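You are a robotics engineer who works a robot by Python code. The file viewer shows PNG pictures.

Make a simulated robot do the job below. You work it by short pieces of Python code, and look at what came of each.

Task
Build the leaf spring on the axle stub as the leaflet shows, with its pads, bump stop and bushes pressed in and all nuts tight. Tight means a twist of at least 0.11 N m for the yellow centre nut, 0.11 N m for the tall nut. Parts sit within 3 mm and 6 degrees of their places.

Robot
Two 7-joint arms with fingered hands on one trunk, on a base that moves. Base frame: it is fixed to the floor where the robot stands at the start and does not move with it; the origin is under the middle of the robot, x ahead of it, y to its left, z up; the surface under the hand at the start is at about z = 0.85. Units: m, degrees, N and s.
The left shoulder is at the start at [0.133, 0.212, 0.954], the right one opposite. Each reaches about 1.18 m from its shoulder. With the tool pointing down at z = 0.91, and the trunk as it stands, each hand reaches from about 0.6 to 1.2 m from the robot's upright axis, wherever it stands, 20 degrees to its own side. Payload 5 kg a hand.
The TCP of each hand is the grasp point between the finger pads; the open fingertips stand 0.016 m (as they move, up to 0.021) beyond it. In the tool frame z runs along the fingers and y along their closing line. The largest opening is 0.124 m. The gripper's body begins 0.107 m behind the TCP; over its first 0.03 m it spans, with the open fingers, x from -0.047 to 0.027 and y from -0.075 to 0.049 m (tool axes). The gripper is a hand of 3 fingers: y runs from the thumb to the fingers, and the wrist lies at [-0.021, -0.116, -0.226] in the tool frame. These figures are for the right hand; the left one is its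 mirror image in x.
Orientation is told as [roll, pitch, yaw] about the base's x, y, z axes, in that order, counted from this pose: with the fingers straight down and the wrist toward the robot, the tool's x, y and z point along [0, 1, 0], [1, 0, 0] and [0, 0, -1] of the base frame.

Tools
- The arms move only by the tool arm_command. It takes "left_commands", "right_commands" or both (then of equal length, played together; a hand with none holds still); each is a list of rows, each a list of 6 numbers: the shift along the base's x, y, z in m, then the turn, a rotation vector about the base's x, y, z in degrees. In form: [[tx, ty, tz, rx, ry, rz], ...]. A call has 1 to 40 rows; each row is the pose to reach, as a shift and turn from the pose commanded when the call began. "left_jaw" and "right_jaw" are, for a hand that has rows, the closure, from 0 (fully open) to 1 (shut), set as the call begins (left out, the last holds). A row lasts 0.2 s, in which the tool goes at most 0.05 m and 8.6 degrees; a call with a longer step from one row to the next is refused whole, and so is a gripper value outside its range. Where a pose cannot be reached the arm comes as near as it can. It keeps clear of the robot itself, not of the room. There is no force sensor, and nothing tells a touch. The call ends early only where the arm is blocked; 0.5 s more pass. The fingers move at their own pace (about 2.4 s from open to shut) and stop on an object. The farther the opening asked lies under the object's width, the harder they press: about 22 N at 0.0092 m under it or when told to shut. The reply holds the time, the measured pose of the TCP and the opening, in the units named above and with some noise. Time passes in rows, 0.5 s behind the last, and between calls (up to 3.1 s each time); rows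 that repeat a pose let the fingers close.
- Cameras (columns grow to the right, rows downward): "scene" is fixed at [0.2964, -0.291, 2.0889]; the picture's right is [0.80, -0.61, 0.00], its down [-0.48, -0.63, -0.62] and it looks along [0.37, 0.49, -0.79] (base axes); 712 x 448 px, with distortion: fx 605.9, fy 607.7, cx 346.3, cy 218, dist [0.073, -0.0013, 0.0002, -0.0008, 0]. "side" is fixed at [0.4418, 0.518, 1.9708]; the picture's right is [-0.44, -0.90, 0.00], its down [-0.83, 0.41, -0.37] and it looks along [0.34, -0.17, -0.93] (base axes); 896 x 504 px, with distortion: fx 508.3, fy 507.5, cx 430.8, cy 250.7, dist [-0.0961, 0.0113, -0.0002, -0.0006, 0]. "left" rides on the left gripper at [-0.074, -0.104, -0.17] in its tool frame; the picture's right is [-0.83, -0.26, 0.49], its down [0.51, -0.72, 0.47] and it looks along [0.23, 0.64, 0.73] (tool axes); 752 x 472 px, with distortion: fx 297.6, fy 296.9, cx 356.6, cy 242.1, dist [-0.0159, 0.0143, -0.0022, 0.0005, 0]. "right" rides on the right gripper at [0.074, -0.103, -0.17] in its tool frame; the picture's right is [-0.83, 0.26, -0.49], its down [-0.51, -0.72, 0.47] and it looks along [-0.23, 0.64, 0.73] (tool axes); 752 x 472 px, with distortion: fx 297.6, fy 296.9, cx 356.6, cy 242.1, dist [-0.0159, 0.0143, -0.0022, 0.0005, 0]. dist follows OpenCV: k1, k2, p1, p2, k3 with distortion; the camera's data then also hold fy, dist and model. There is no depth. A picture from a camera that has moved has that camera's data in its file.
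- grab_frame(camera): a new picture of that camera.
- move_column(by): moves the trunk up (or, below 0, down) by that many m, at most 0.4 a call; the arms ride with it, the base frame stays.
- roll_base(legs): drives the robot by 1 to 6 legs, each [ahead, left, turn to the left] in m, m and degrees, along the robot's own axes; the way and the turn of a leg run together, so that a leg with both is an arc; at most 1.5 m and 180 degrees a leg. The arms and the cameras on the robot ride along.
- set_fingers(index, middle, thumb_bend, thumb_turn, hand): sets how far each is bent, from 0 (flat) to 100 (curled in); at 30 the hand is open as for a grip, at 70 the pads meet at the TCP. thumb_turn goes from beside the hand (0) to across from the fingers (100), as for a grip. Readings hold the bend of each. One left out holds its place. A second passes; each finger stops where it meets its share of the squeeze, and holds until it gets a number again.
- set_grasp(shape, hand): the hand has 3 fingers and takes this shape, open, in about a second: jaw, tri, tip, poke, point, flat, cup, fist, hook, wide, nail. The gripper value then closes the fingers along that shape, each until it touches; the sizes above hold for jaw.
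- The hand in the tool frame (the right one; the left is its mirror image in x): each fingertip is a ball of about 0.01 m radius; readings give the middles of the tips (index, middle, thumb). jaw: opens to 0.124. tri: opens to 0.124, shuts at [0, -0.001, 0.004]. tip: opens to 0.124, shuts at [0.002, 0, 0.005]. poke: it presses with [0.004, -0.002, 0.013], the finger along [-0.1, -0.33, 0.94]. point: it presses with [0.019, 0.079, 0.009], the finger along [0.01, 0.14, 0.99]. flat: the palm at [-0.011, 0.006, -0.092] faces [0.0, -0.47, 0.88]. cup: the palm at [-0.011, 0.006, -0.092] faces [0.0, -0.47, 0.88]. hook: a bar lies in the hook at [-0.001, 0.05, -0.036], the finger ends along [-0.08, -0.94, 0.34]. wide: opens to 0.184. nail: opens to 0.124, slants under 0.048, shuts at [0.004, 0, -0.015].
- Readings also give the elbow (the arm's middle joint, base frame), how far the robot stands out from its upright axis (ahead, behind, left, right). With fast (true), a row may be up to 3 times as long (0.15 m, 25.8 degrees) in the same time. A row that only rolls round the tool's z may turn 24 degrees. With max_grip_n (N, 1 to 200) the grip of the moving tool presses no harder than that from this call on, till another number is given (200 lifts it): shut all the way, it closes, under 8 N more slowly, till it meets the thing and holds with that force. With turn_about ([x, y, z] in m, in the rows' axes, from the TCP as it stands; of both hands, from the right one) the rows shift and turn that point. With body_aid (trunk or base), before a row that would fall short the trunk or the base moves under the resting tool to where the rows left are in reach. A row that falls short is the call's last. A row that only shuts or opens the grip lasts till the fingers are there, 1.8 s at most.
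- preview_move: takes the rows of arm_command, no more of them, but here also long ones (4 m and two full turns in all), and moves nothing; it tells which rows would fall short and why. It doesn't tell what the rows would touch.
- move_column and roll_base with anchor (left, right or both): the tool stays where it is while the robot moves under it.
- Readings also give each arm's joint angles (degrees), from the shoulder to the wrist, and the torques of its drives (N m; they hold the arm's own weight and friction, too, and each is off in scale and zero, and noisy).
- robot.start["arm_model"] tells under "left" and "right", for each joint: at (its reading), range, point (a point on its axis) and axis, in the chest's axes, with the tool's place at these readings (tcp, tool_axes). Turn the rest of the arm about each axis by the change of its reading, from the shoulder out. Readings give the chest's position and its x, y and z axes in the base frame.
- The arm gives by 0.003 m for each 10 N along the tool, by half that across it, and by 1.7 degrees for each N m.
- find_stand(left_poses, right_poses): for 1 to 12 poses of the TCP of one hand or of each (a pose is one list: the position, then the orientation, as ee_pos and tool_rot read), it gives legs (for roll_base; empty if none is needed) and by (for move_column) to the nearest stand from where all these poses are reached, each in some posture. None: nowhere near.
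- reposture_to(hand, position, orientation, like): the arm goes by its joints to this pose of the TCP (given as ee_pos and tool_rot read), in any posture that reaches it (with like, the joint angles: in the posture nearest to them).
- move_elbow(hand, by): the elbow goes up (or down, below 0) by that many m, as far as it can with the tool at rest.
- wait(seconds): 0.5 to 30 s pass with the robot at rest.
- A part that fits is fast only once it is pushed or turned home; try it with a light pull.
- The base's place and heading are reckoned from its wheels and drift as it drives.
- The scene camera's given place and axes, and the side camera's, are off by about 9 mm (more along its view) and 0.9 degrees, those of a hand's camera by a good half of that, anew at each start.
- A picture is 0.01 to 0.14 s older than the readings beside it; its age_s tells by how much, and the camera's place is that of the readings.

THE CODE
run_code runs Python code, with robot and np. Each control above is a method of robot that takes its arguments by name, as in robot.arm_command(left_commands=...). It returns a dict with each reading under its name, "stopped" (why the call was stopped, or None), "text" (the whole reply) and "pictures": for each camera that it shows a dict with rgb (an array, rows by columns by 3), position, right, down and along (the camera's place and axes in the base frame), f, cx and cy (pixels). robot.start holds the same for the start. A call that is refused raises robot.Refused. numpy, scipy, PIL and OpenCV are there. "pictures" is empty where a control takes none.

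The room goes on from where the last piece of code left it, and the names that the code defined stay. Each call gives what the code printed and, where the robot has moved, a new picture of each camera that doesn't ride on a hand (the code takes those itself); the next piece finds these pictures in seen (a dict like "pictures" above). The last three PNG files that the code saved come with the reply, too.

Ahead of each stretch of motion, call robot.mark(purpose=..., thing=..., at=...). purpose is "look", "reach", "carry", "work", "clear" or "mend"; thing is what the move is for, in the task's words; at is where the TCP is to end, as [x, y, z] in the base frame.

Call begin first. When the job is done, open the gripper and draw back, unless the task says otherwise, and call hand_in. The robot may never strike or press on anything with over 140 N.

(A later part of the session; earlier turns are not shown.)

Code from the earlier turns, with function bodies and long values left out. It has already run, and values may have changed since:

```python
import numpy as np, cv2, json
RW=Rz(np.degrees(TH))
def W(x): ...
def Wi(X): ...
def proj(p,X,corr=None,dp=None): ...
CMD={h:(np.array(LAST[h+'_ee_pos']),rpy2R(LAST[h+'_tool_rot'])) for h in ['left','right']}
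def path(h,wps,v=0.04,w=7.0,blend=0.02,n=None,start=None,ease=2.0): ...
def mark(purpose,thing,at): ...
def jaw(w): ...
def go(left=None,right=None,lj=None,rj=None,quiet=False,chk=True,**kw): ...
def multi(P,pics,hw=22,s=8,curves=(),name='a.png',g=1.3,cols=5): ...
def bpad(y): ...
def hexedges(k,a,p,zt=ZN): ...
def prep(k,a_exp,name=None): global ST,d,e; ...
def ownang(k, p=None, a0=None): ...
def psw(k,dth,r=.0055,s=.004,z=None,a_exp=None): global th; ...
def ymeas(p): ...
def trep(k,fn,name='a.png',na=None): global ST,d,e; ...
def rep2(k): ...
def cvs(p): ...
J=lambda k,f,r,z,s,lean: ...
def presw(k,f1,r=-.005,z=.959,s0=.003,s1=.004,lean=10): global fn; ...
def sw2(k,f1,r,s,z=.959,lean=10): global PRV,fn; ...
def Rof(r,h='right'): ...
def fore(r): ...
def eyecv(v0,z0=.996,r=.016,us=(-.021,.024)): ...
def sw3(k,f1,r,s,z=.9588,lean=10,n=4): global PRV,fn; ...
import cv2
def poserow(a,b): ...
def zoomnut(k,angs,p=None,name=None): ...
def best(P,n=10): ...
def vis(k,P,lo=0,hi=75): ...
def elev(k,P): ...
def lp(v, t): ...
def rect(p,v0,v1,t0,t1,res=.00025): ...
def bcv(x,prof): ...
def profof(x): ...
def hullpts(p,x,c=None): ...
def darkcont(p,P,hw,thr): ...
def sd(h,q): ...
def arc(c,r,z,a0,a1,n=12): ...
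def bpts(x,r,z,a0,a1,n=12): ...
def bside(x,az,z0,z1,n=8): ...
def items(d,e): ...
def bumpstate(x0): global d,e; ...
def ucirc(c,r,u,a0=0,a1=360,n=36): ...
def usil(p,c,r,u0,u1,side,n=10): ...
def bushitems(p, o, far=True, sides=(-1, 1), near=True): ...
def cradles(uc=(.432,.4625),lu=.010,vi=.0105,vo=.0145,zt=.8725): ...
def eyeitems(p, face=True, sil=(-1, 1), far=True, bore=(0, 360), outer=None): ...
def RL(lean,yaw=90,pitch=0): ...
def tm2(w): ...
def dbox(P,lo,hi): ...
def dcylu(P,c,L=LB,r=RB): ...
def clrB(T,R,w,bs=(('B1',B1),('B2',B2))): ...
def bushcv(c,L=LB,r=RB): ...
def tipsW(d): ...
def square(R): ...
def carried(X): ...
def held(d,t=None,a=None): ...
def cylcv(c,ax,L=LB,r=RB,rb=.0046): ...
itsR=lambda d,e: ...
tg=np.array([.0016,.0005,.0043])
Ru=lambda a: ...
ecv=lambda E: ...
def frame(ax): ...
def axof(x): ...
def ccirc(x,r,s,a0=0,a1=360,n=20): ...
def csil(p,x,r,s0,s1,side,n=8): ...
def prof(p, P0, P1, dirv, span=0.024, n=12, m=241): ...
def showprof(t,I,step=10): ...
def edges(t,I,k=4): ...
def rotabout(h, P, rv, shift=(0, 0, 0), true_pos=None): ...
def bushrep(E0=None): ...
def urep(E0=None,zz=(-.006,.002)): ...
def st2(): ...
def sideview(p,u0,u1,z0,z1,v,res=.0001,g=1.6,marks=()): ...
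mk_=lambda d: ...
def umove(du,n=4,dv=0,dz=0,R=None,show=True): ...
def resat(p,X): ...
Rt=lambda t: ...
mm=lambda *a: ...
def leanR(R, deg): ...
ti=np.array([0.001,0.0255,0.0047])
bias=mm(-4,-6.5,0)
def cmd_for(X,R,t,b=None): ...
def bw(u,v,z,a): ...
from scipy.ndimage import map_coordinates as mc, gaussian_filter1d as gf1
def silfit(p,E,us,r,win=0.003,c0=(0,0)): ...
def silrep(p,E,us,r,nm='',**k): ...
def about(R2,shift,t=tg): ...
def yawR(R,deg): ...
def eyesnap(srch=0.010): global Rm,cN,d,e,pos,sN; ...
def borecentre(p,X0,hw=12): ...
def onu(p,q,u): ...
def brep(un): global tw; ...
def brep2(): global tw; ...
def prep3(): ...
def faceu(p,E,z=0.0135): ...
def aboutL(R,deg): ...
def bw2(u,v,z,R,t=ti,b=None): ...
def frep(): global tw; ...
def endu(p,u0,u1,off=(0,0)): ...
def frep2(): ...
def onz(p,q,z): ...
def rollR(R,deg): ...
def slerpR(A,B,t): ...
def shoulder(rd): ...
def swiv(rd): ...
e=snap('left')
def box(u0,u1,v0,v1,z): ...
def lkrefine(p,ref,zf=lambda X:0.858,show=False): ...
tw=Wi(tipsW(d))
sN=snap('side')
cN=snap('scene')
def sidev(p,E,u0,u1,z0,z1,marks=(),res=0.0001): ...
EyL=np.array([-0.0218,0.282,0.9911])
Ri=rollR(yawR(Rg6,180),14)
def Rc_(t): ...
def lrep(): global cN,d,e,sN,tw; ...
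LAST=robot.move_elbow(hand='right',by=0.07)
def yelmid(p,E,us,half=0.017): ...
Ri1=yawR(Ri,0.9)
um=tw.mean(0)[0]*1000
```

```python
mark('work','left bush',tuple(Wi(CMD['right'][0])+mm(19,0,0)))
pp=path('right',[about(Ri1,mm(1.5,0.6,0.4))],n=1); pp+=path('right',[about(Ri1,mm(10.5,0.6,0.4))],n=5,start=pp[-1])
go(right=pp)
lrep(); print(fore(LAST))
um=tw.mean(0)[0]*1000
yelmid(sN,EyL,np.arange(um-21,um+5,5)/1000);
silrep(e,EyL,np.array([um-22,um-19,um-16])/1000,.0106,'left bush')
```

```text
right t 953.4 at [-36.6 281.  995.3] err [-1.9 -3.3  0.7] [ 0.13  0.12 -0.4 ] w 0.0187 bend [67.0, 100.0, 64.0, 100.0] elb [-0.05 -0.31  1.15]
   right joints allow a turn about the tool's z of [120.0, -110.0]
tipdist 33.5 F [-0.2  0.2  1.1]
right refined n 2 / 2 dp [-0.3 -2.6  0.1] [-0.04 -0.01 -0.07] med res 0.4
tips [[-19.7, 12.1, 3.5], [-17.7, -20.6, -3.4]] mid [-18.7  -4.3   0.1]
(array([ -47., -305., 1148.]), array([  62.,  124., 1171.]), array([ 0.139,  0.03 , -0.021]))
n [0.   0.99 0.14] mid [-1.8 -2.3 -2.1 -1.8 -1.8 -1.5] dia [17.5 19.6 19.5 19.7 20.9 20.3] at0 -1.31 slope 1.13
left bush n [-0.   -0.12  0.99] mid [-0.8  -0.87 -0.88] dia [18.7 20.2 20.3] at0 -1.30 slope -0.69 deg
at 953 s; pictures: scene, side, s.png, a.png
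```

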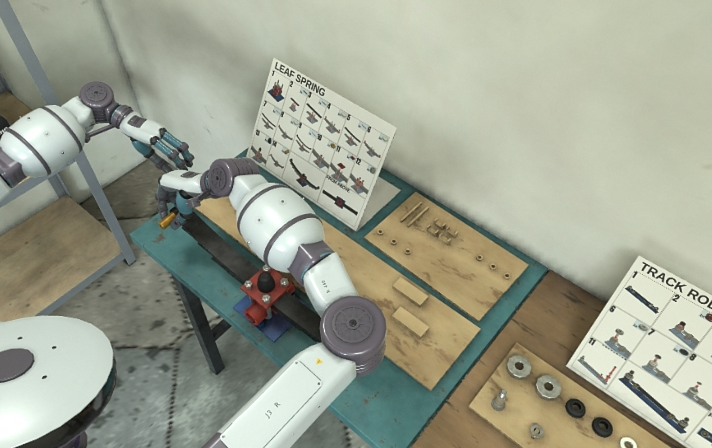

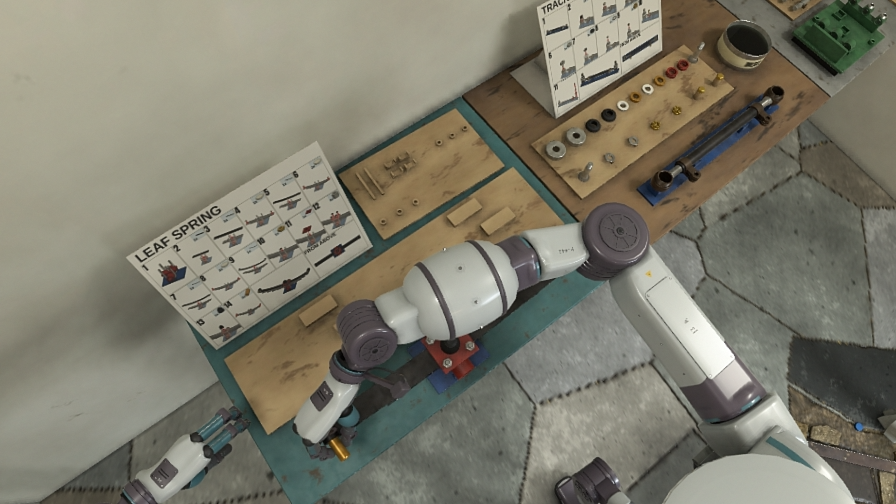

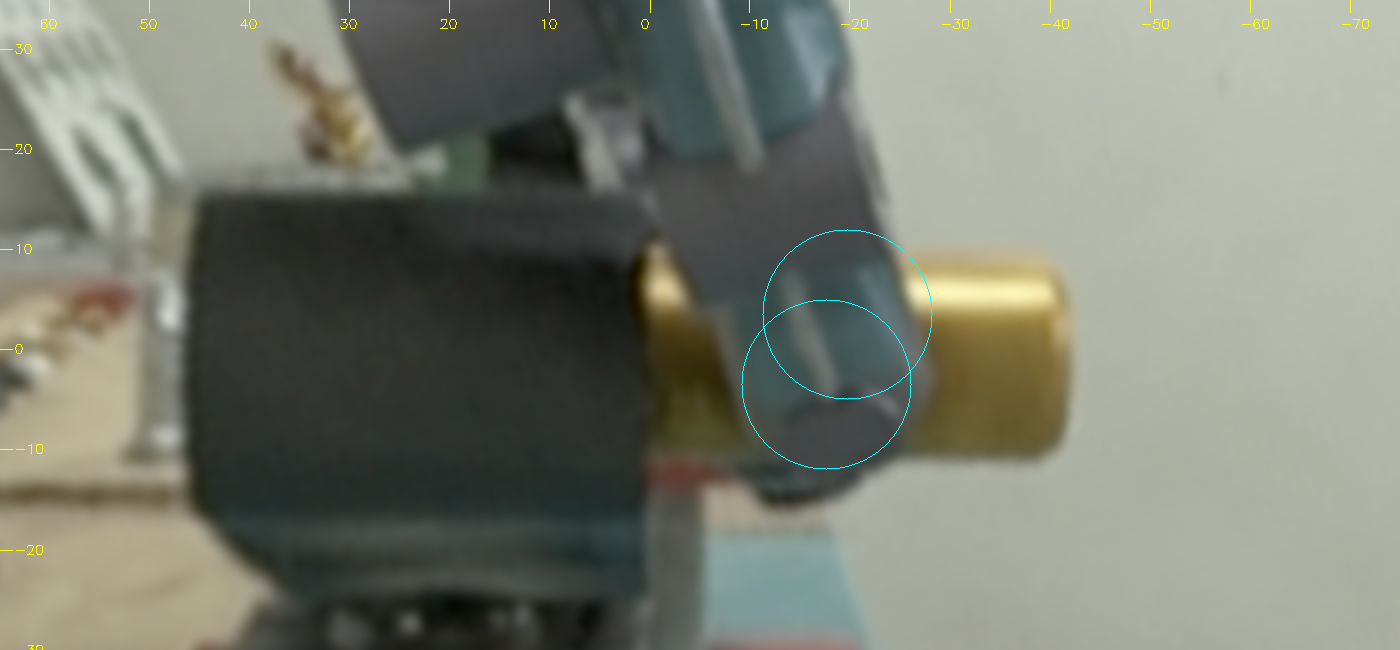

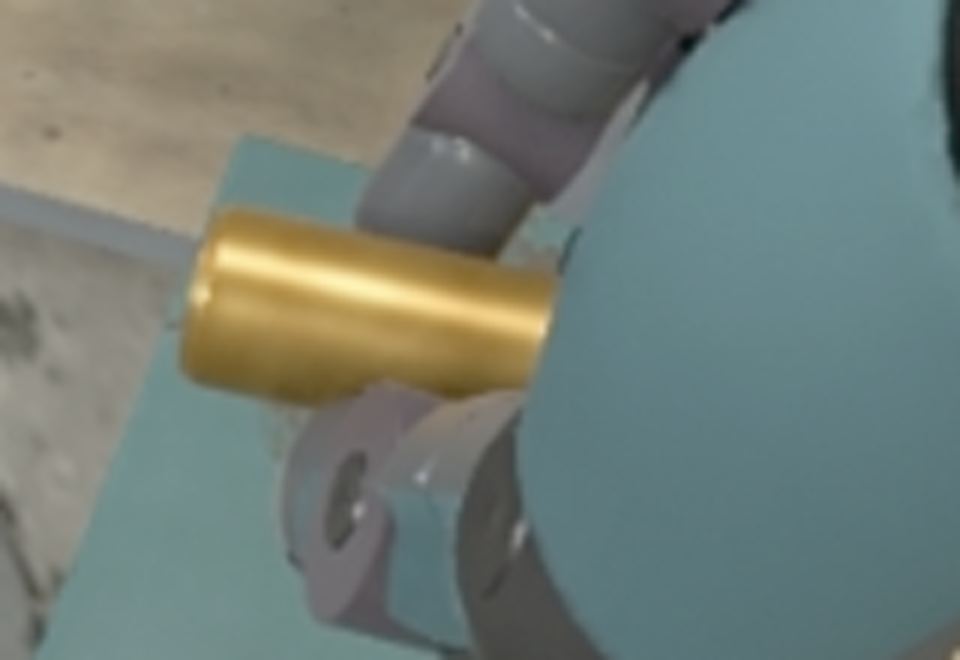

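```python
Ri2=square(aboutL(Ri1,30)); print(np.round(RW.T@Ri2,2))
pp=path('right',[about(slerpR(Ri1,Ri2,.6),mm(1.5,1.2,0)),about(Ri2,mm(6.0,1.2,0))],n=7)
go(right=pp)
lrep(); print(fore(LAST))
```

```text
[[-0.99  0.06  0.14]
 [ 0.08  0.98  0.2 ]
 [-0.12  0.21 -0.97]]
right t 955.4 at [-34.1 281.5 995.5] err [-3.2 -3.8 -0.2] [0.22 0.07 0.12] w 0.0187 bend [67.0, 100.0, 64.0, 100.0] elb [-0.08 -0.31  1.3 ]
   right joints allow a turn about the tool's z of [0.0, -180.0]
tipdist 34.0 F [1.3 0.5 0.7]
right refined n 7 / 7 dp [-1.4 -2.4 -3.1] [-0.08  0.05  0.01] med res 0.09
tips [[-13.2, 13.1, 0.3], [-13.3, -20.3, -5.9]] mid [-13.2  -3.6  -2.8]
(array([ -82., -307., 1296.]), array([ -50.,  120., 1192.]), array([ 0.277,  0.209, -0.021]))
at 955 s; pictures: scene, side, s.png, a.png
```

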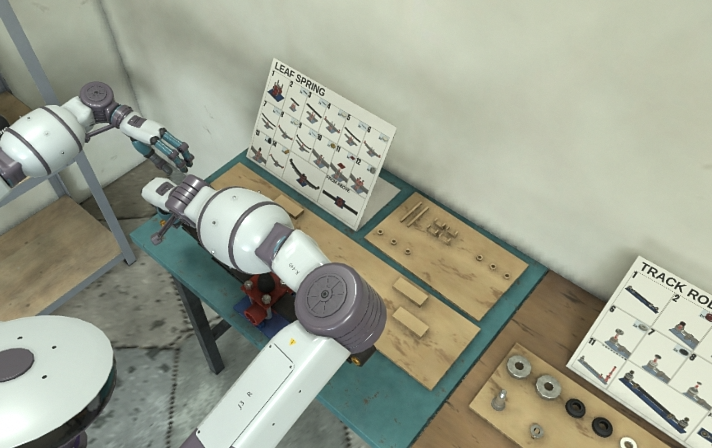

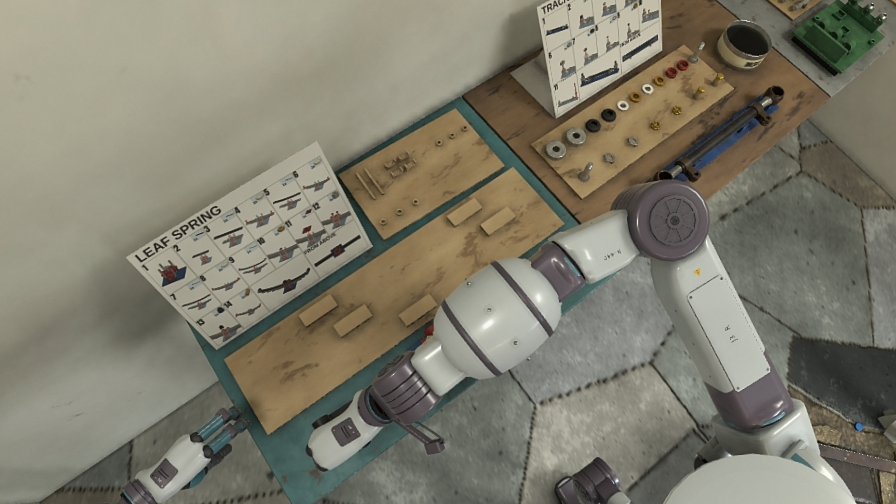

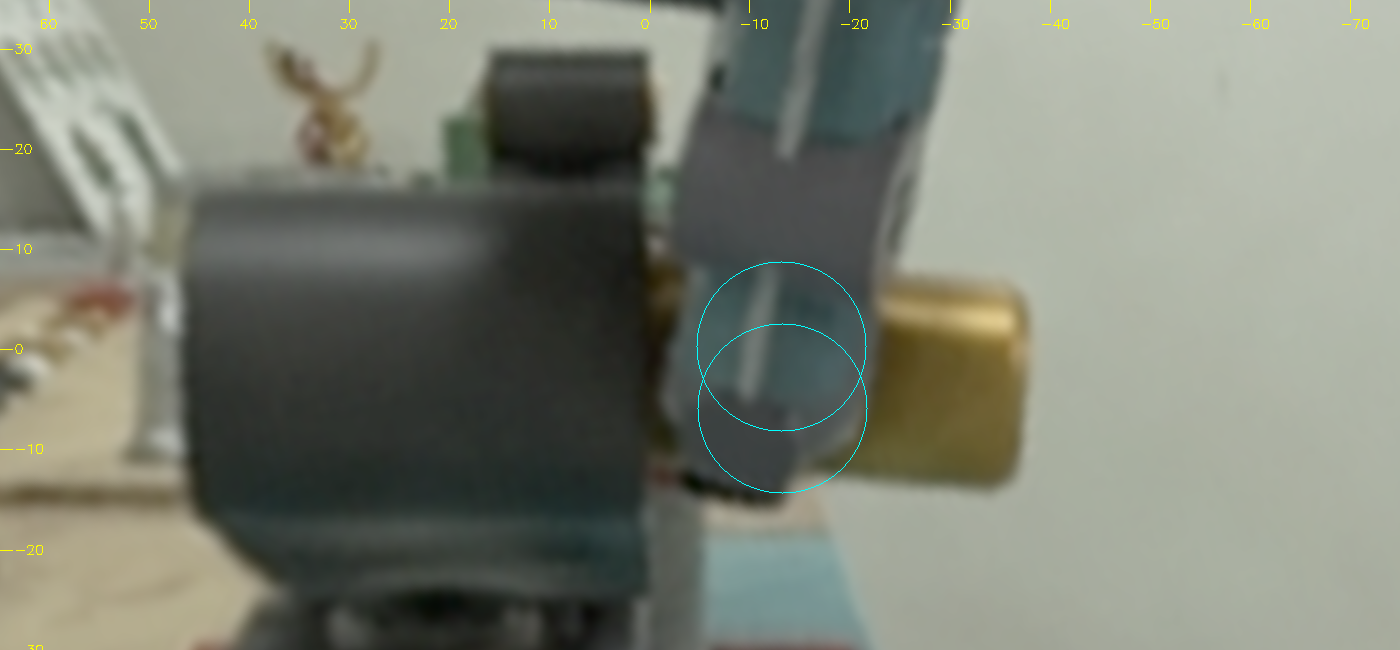

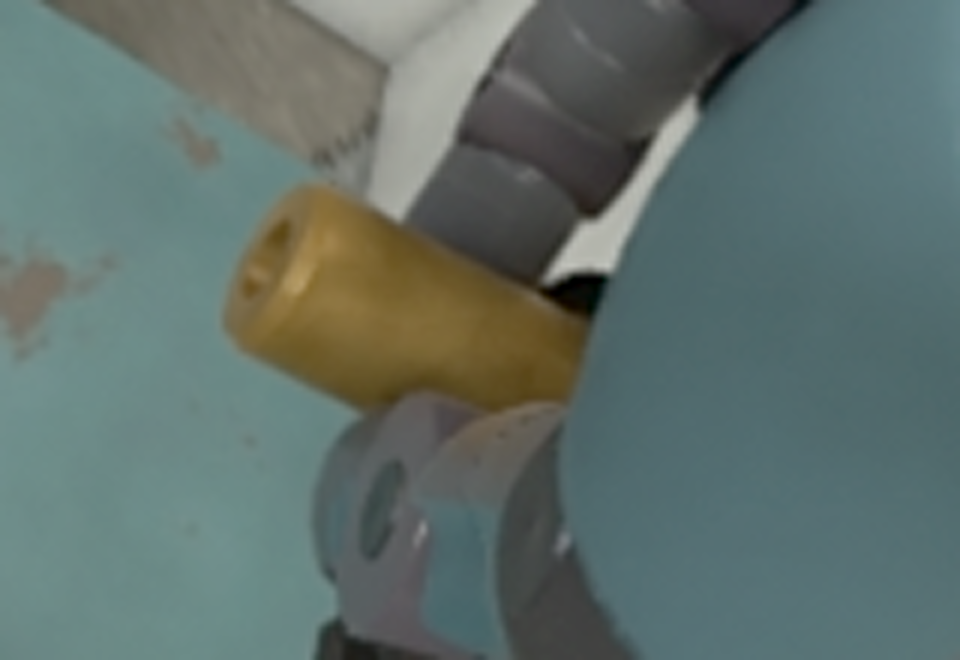

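```python
import inspect
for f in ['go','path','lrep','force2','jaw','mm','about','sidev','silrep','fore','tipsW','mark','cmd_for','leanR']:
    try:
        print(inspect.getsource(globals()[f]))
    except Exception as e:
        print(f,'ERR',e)
print(CMD)
```

```text
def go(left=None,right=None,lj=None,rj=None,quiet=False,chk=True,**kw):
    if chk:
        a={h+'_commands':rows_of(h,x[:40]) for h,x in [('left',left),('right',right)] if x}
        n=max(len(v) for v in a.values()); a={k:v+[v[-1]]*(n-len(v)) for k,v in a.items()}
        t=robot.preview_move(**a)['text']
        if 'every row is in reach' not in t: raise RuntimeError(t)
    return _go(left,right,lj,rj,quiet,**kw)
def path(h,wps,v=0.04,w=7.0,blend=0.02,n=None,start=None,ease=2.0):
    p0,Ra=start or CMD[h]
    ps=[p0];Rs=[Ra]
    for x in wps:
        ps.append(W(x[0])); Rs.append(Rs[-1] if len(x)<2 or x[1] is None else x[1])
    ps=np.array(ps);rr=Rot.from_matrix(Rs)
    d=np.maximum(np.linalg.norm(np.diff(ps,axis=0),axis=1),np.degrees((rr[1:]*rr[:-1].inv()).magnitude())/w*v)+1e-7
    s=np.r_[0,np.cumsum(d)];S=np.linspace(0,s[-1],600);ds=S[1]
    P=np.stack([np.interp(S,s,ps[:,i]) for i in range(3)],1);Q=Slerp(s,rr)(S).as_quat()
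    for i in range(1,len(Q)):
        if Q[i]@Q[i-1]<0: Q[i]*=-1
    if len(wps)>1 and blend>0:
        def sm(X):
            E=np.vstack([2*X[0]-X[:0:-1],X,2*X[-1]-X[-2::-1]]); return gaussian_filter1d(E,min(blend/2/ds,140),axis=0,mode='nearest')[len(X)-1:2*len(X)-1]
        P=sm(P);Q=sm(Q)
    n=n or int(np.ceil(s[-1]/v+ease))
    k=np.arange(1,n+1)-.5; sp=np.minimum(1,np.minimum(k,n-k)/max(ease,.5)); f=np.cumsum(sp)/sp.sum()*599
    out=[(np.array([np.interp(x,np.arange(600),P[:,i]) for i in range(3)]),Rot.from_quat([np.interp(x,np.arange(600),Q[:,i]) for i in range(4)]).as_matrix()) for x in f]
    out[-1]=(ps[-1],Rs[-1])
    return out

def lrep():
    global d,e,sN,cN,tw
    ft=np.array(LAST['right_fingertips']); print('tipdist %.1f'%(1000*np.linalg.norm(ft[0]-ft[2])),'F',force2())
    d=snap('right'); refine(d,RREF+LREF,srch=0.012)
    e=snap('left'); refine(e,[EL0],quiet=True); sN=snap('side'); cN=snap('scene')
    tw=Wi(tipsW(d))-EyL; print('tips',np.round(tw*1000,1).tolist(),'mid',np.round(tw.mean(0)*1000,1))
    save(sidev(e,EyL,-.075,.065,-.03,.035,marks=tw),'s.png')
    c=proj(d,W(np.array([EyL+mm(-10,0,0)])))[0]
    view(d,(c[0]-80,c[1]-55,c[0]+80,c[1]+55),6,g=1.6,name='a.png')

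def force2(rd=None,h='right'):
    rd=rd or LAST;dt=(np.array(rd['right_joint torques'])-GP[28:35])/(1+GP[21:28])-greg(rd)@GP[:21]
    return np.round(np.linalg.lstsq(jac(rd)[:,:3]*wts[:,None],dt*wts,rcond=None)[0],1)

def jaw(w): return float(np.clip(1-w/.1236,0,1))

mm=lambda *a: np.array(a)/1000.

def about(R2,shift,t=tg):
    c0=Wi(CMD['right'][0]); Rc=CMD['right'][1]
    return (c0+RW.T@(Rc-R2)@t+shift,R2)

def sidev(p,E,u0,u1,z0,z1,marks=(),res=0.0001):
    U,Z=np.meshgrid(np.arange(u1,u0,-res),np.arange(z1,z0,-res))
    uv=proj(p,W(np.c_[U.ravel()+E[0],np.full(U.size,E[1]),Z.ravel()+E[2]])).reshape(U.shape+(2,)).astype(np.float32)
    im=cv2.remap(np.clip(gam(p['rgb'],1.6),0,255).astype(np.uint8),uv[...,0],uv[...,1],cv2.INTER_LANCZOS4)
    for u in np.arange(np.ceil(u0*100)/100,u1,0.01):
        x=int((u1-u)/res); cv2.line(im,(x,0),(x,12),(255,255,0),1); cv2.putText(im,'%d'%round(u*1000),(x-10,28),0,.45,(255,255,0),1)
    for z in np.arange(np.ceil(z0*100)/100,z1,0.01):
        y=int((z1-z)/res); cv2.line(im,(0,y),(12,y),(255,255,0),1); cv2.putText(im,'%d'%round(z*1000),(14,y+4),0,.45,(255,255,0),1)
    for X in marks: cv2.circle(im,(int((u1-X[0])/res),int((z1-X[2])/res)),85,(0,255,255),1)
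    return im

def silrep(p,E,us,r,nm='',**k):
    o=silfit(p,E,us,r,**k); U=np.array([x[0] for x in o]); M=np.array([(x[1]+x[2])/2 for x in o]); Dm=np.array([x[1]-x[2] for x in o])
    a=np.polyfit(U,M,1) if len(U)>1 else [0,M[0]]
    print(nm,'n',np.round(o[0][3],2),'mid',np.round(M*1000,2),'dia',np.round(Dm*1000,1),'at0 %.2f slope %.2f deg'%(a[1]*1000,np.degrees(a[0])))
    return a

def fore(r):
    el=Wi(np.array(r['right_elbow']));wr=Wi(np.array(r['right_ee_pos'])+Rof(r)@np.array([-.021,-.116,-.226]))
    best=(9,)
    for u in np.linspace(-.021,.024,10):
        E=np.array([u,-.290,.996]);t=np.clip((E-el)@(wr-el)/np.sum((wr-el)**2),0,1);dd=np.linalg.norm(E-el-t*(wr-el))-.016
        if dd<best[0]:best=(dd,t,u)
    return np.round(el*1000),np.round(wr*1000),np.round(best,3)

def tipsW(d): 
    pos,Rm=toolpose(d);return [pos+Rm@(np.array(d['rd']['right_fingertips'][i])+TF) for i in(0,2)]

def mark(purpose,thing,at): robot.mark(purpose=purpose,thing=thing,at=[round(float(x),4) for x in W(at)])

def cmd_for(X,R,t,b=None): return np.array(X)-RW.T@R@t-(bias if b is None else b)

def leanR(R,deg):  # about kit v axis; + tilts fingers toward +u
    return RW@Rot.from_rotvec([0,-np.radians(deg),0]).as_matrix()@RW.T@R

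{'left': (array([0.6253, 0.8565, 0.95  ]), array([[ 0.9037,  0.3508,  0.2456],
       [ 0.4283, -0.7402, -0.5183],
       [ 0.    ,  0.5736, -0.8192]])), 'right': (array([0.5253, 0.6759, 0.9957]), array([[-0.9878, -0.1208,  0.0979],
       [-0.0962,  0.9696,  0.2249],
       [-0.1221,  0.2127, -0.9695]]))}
at 955 s; pictures: none, as the robot has not moved
```

```python
lrep()
```

```text
tipdist 34.0 F [1.3 0.5 0.7]
right refined n 7 / 7 dp [-1.4 -2.4 -3.2] [-0.08  0.05  0.01] med res 0.13
tips [[-13.1, 13.2, 0.2], [-13.2, -20.2, -6.0]] mid [-13.1  -3.5  -2.9]
at 955 s; pictures: s.png, a.png
```

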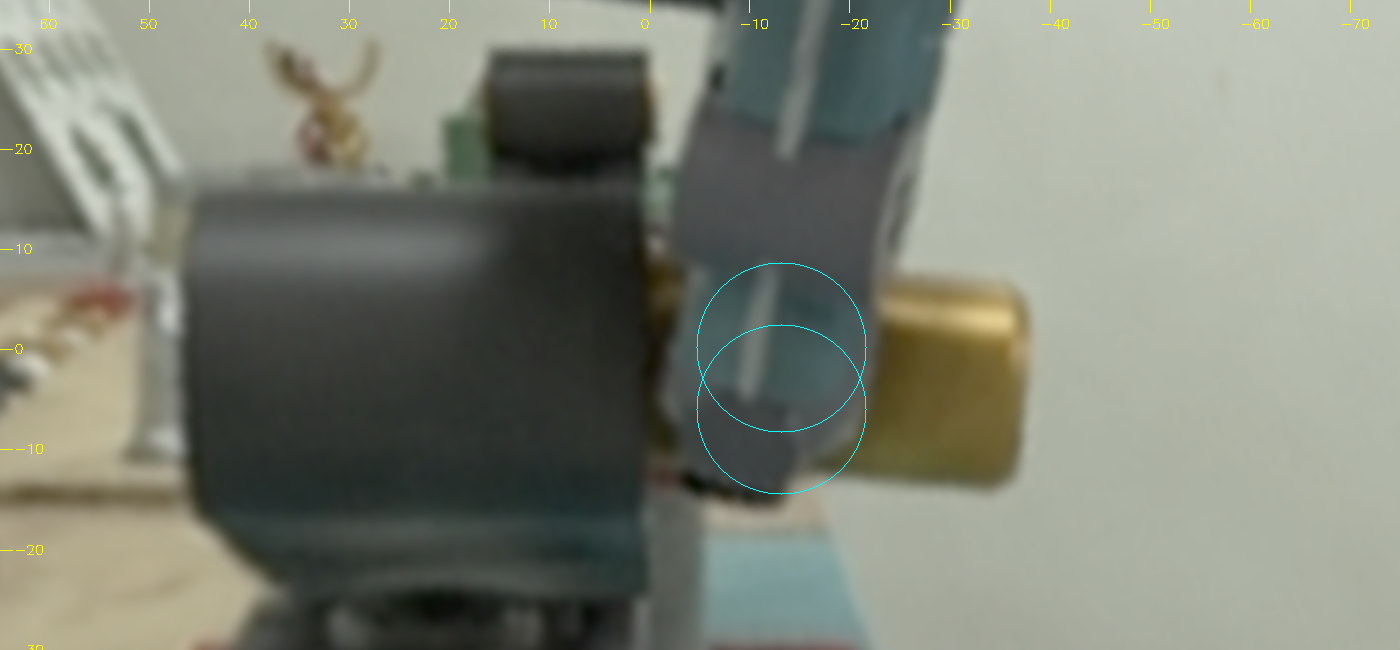

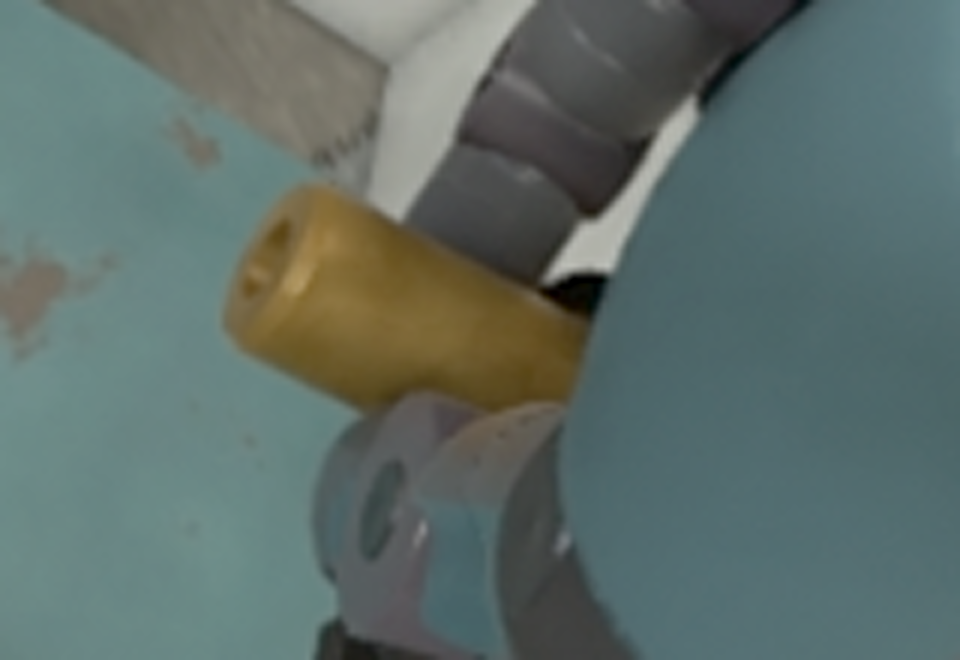

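```python
print(np.round(np.array(LAST['right_fingertips']),4), 'ti',ti,'tg',tg,'bias',bias)
c0=Wi(CMD['right'][0]); Rc=CMD['right'][1]
mark('work','left bush',c0+mm(1.5,0,0))
go(right=path('right',[(c0+mm(1.5,0,0.2),Rc)],n=2),quiet=True)
lrep()
```

```text
[[ 0.0032  0.015   0.0038]
 [-0.0132 -0.0033 -0.0719]
 [ 0.0013 -0.0189  0.0029]] ti [0.001  0.0255 0.0047] tg [0.0016 0.0005 0.0043] bias [-0.004  -0.0065  0.    ]
tipdist 31.6 F [0.3 0.  1. ]
right refined n 7 / 7 dp [-0.3 -2.8 -3.3] [-0.1  -0.01  0.02] med res 0.17
refine: no landmarks
tips [[-11.6, 10.2, 1.2], [-12.7, -20.9, -4.5]] mid [-12.2  -5.3  -1.7]
at 957 s; pictures: scene, side, s.png, a.png
```

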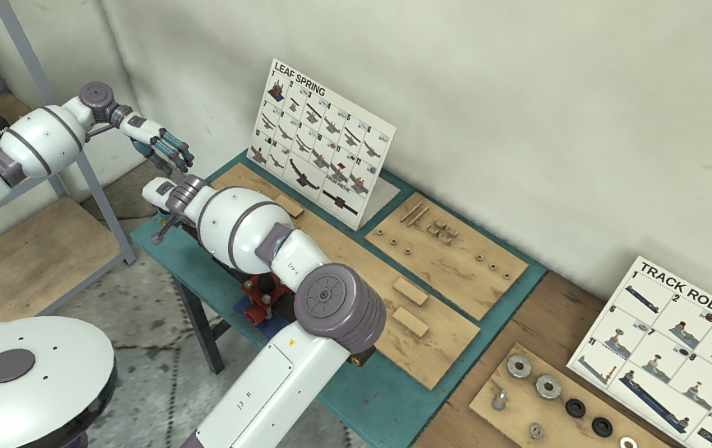

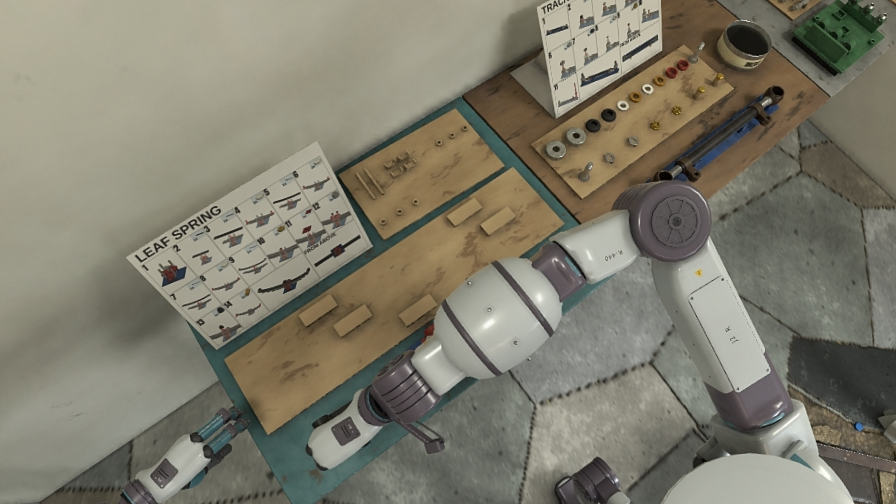

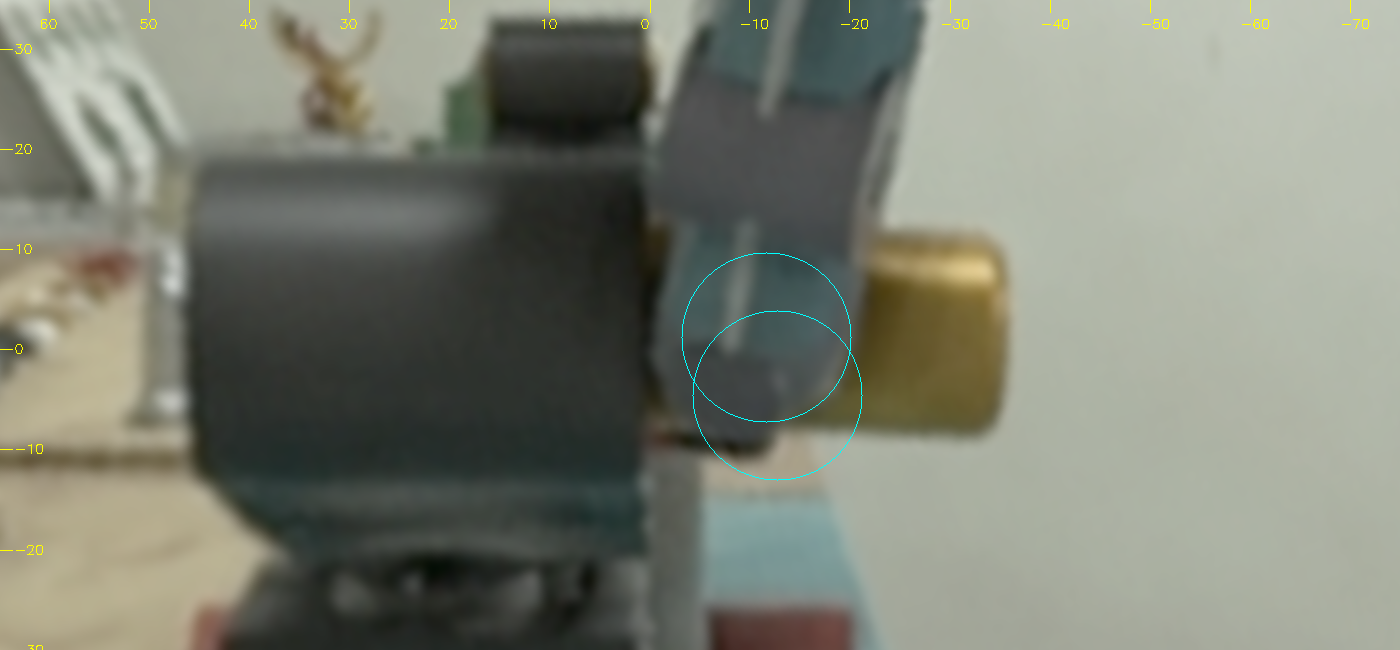

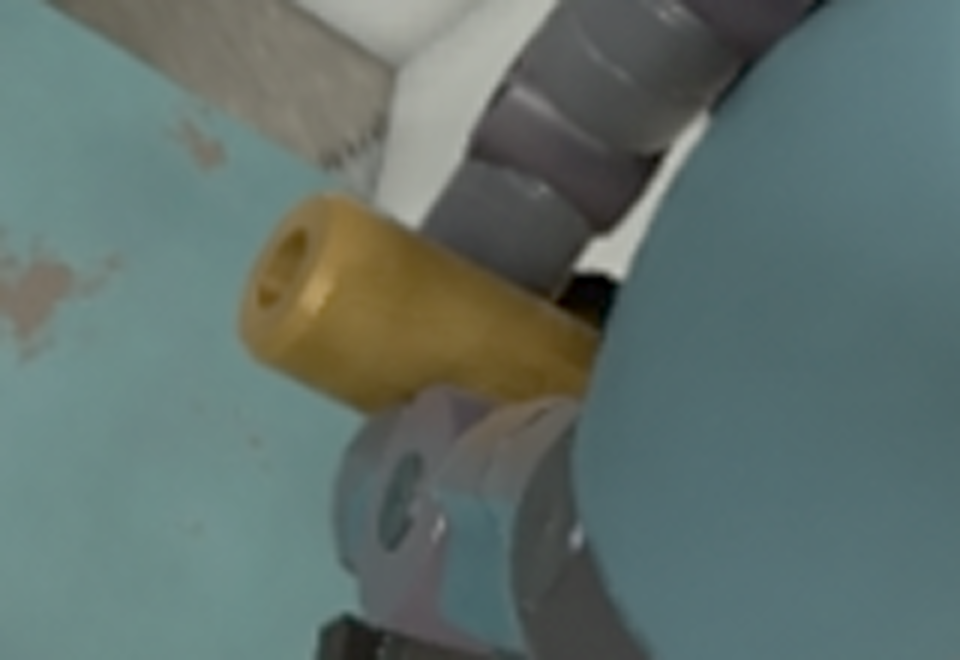

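```python
c0=Wi(CMD['right'][0]); Rc=CMD['right'][1]
cP=c0+mm(-38,-24,-2)
mark('reach','left bush',cP)
rows=[CMD['right']]*2+path('right',[(c0+mm(-30,0,0),Rc),(c0+mm(-38,-9,-1),Rc),(cP,Rc)],v=0.012,blend=0.006)
print(len(rows))
go(right=rows,rj=jaw(.030),quiet=True)
lrep()
```

```text
9
tipdist 50.3 F [ 0.4  0.7 -0.6]
right refined n 12 / 12 dp [-0.3 -2.3 -3. ] [-0.14 -0.05  0.08] med res 0.18
tips [[-48.9, 0.7, 1.1], [-50.2, -48.9, -7.3]] mid [-49.5 -24.1  -3.1]
at 960 s; pictures: scene, side, s.png, a.png
```

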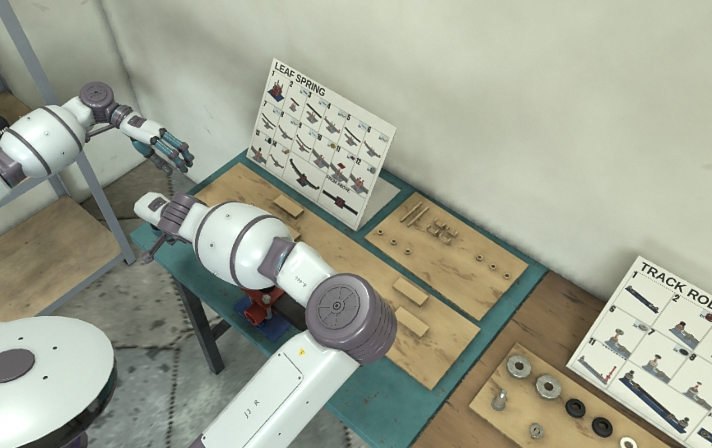

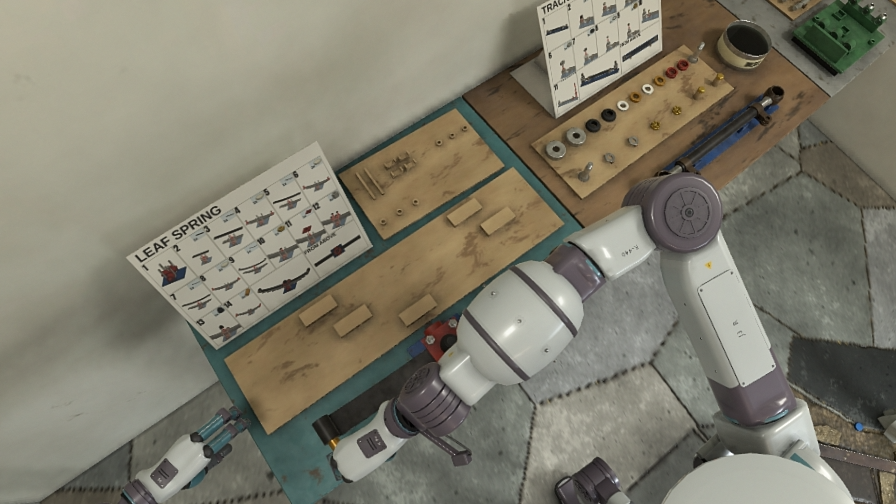

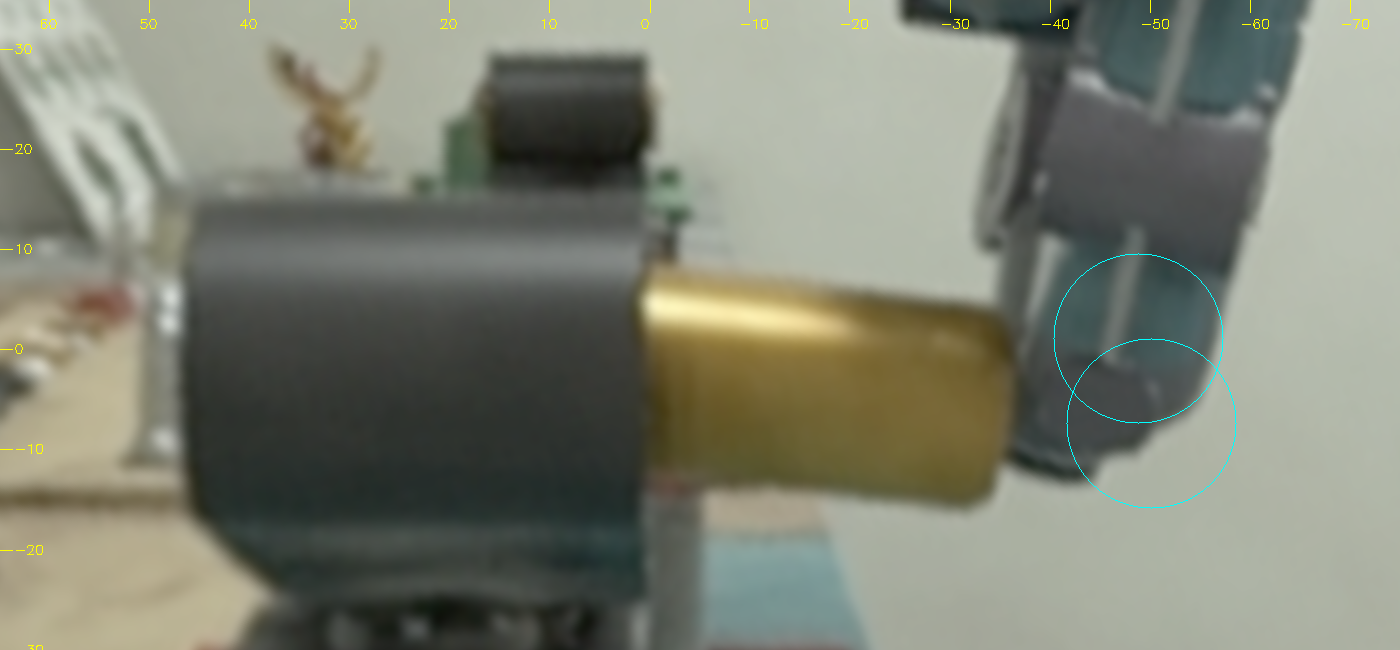

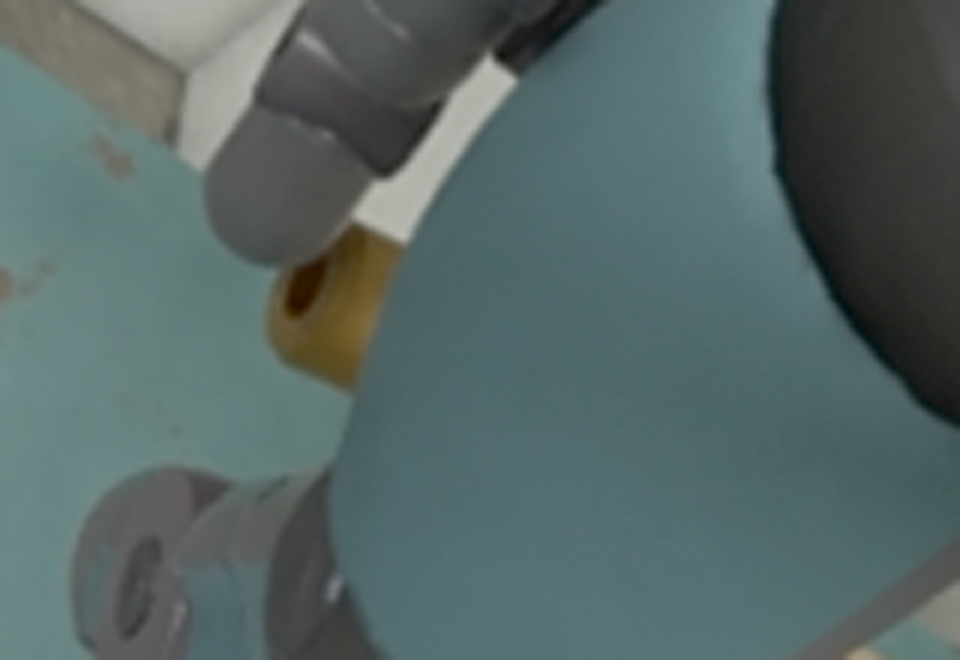

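```python
c0=Wi(CMD['right'][0]); Rc=CMD['right'][1]
mark('work','left bush',c0+mm(36,-3.5,0))
rows=path('right',[(c0+mm(3,-3.5,0),Rc),(c0+mm(23,-3.5,0),Rc)],v=0.004,blend=0.002,ease=1)
print(len(rows))
go(right=rows,quiet=True)
lrep()
```

```text
8
tipdist 50.3 F [0.1 0.  0.6]
right refined n 9 / 9 dp [-0.6 -2.5 -4.4] [-0.12 -0.01  0.01] med res 0.21
tips [[-25.2, -3.7, 1.4], [-26.4, -53.3, -7.0]] mid [-25.8 -28.5  -2.8]
at 962 s; pictures: scene, side, s.png, a.png
```

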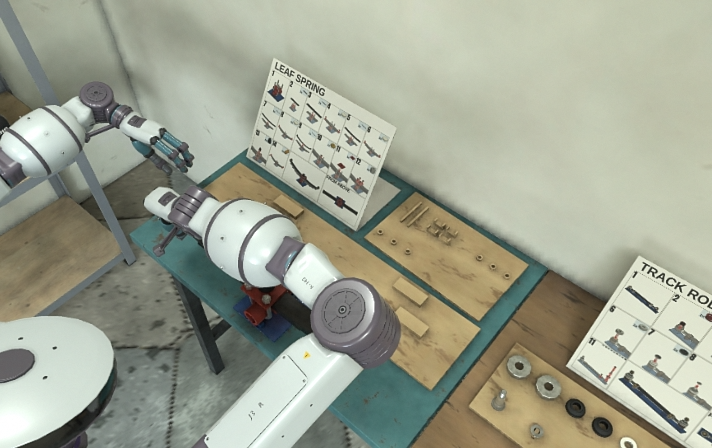

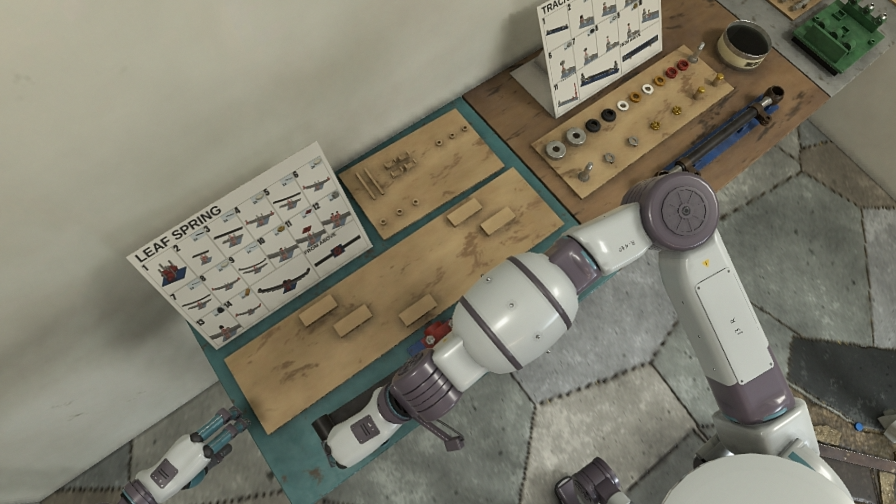

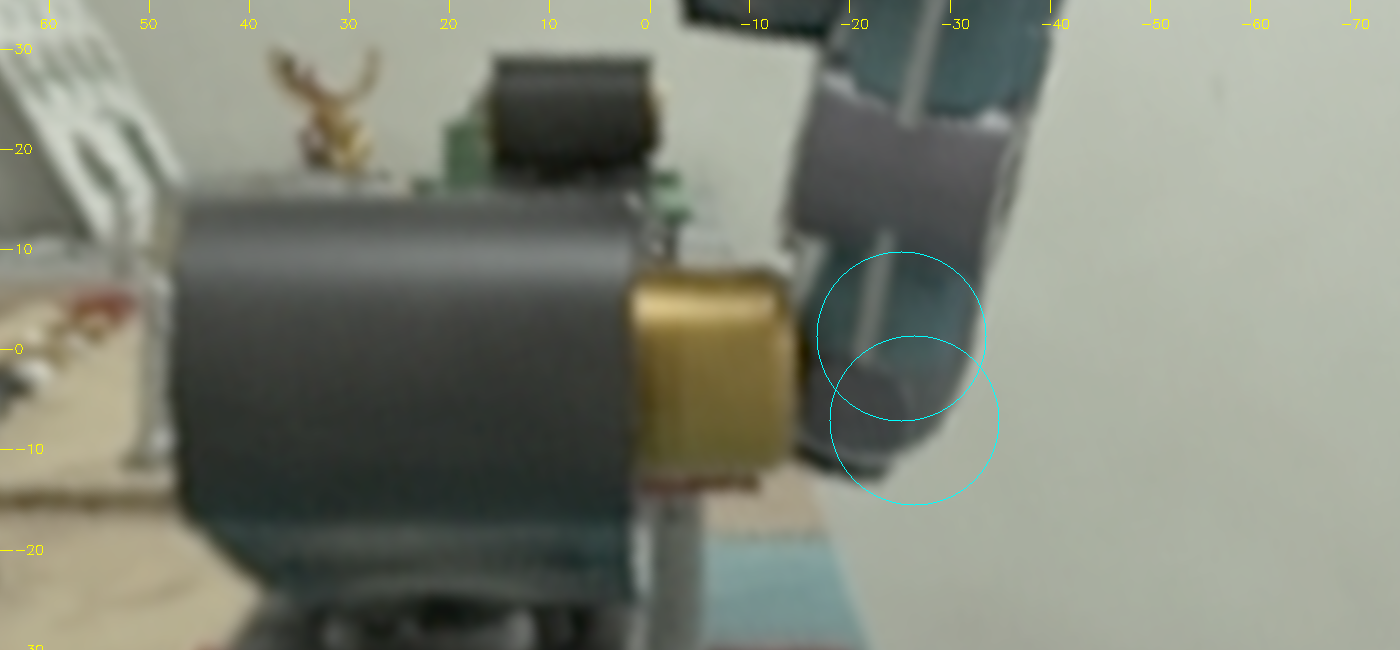

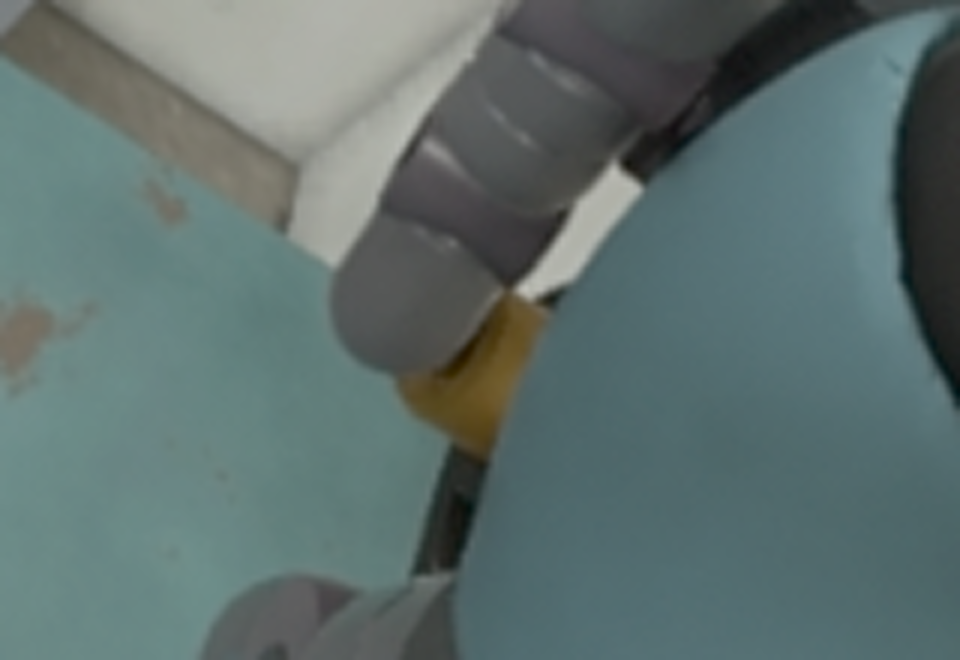

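```python
Ri3=leanR(CMD['right'][1],6)
tc=ti+np.array([0,0,0.001])
wp=about(Ri3,mm(11,0,0),t=tc)
rows=path('right',[wp],n=5,ease=1)
go(right=rows,quiet=True)
lrep(); print(fore(LAST))
```

```text
tipdist 49.4 F [-0.2 -0.8  0.5]
right refined n 7 / 7 dp [-0.5 -3.  -4.6] [-0.12 -0.03  0.04] med res 0.15
tips [[-12.2, -4.6, 0.6], [-13.7, -53.1, -8.8]] mid [-12.9 -28.9  -4.1]
(array([ -86., -334., 1292.]), array([ -70.,   93., 1189.]), array([ 0.268,  0.26 , -0.021]))
at 963 s; pictures: scene, side, s.png, a.png
```

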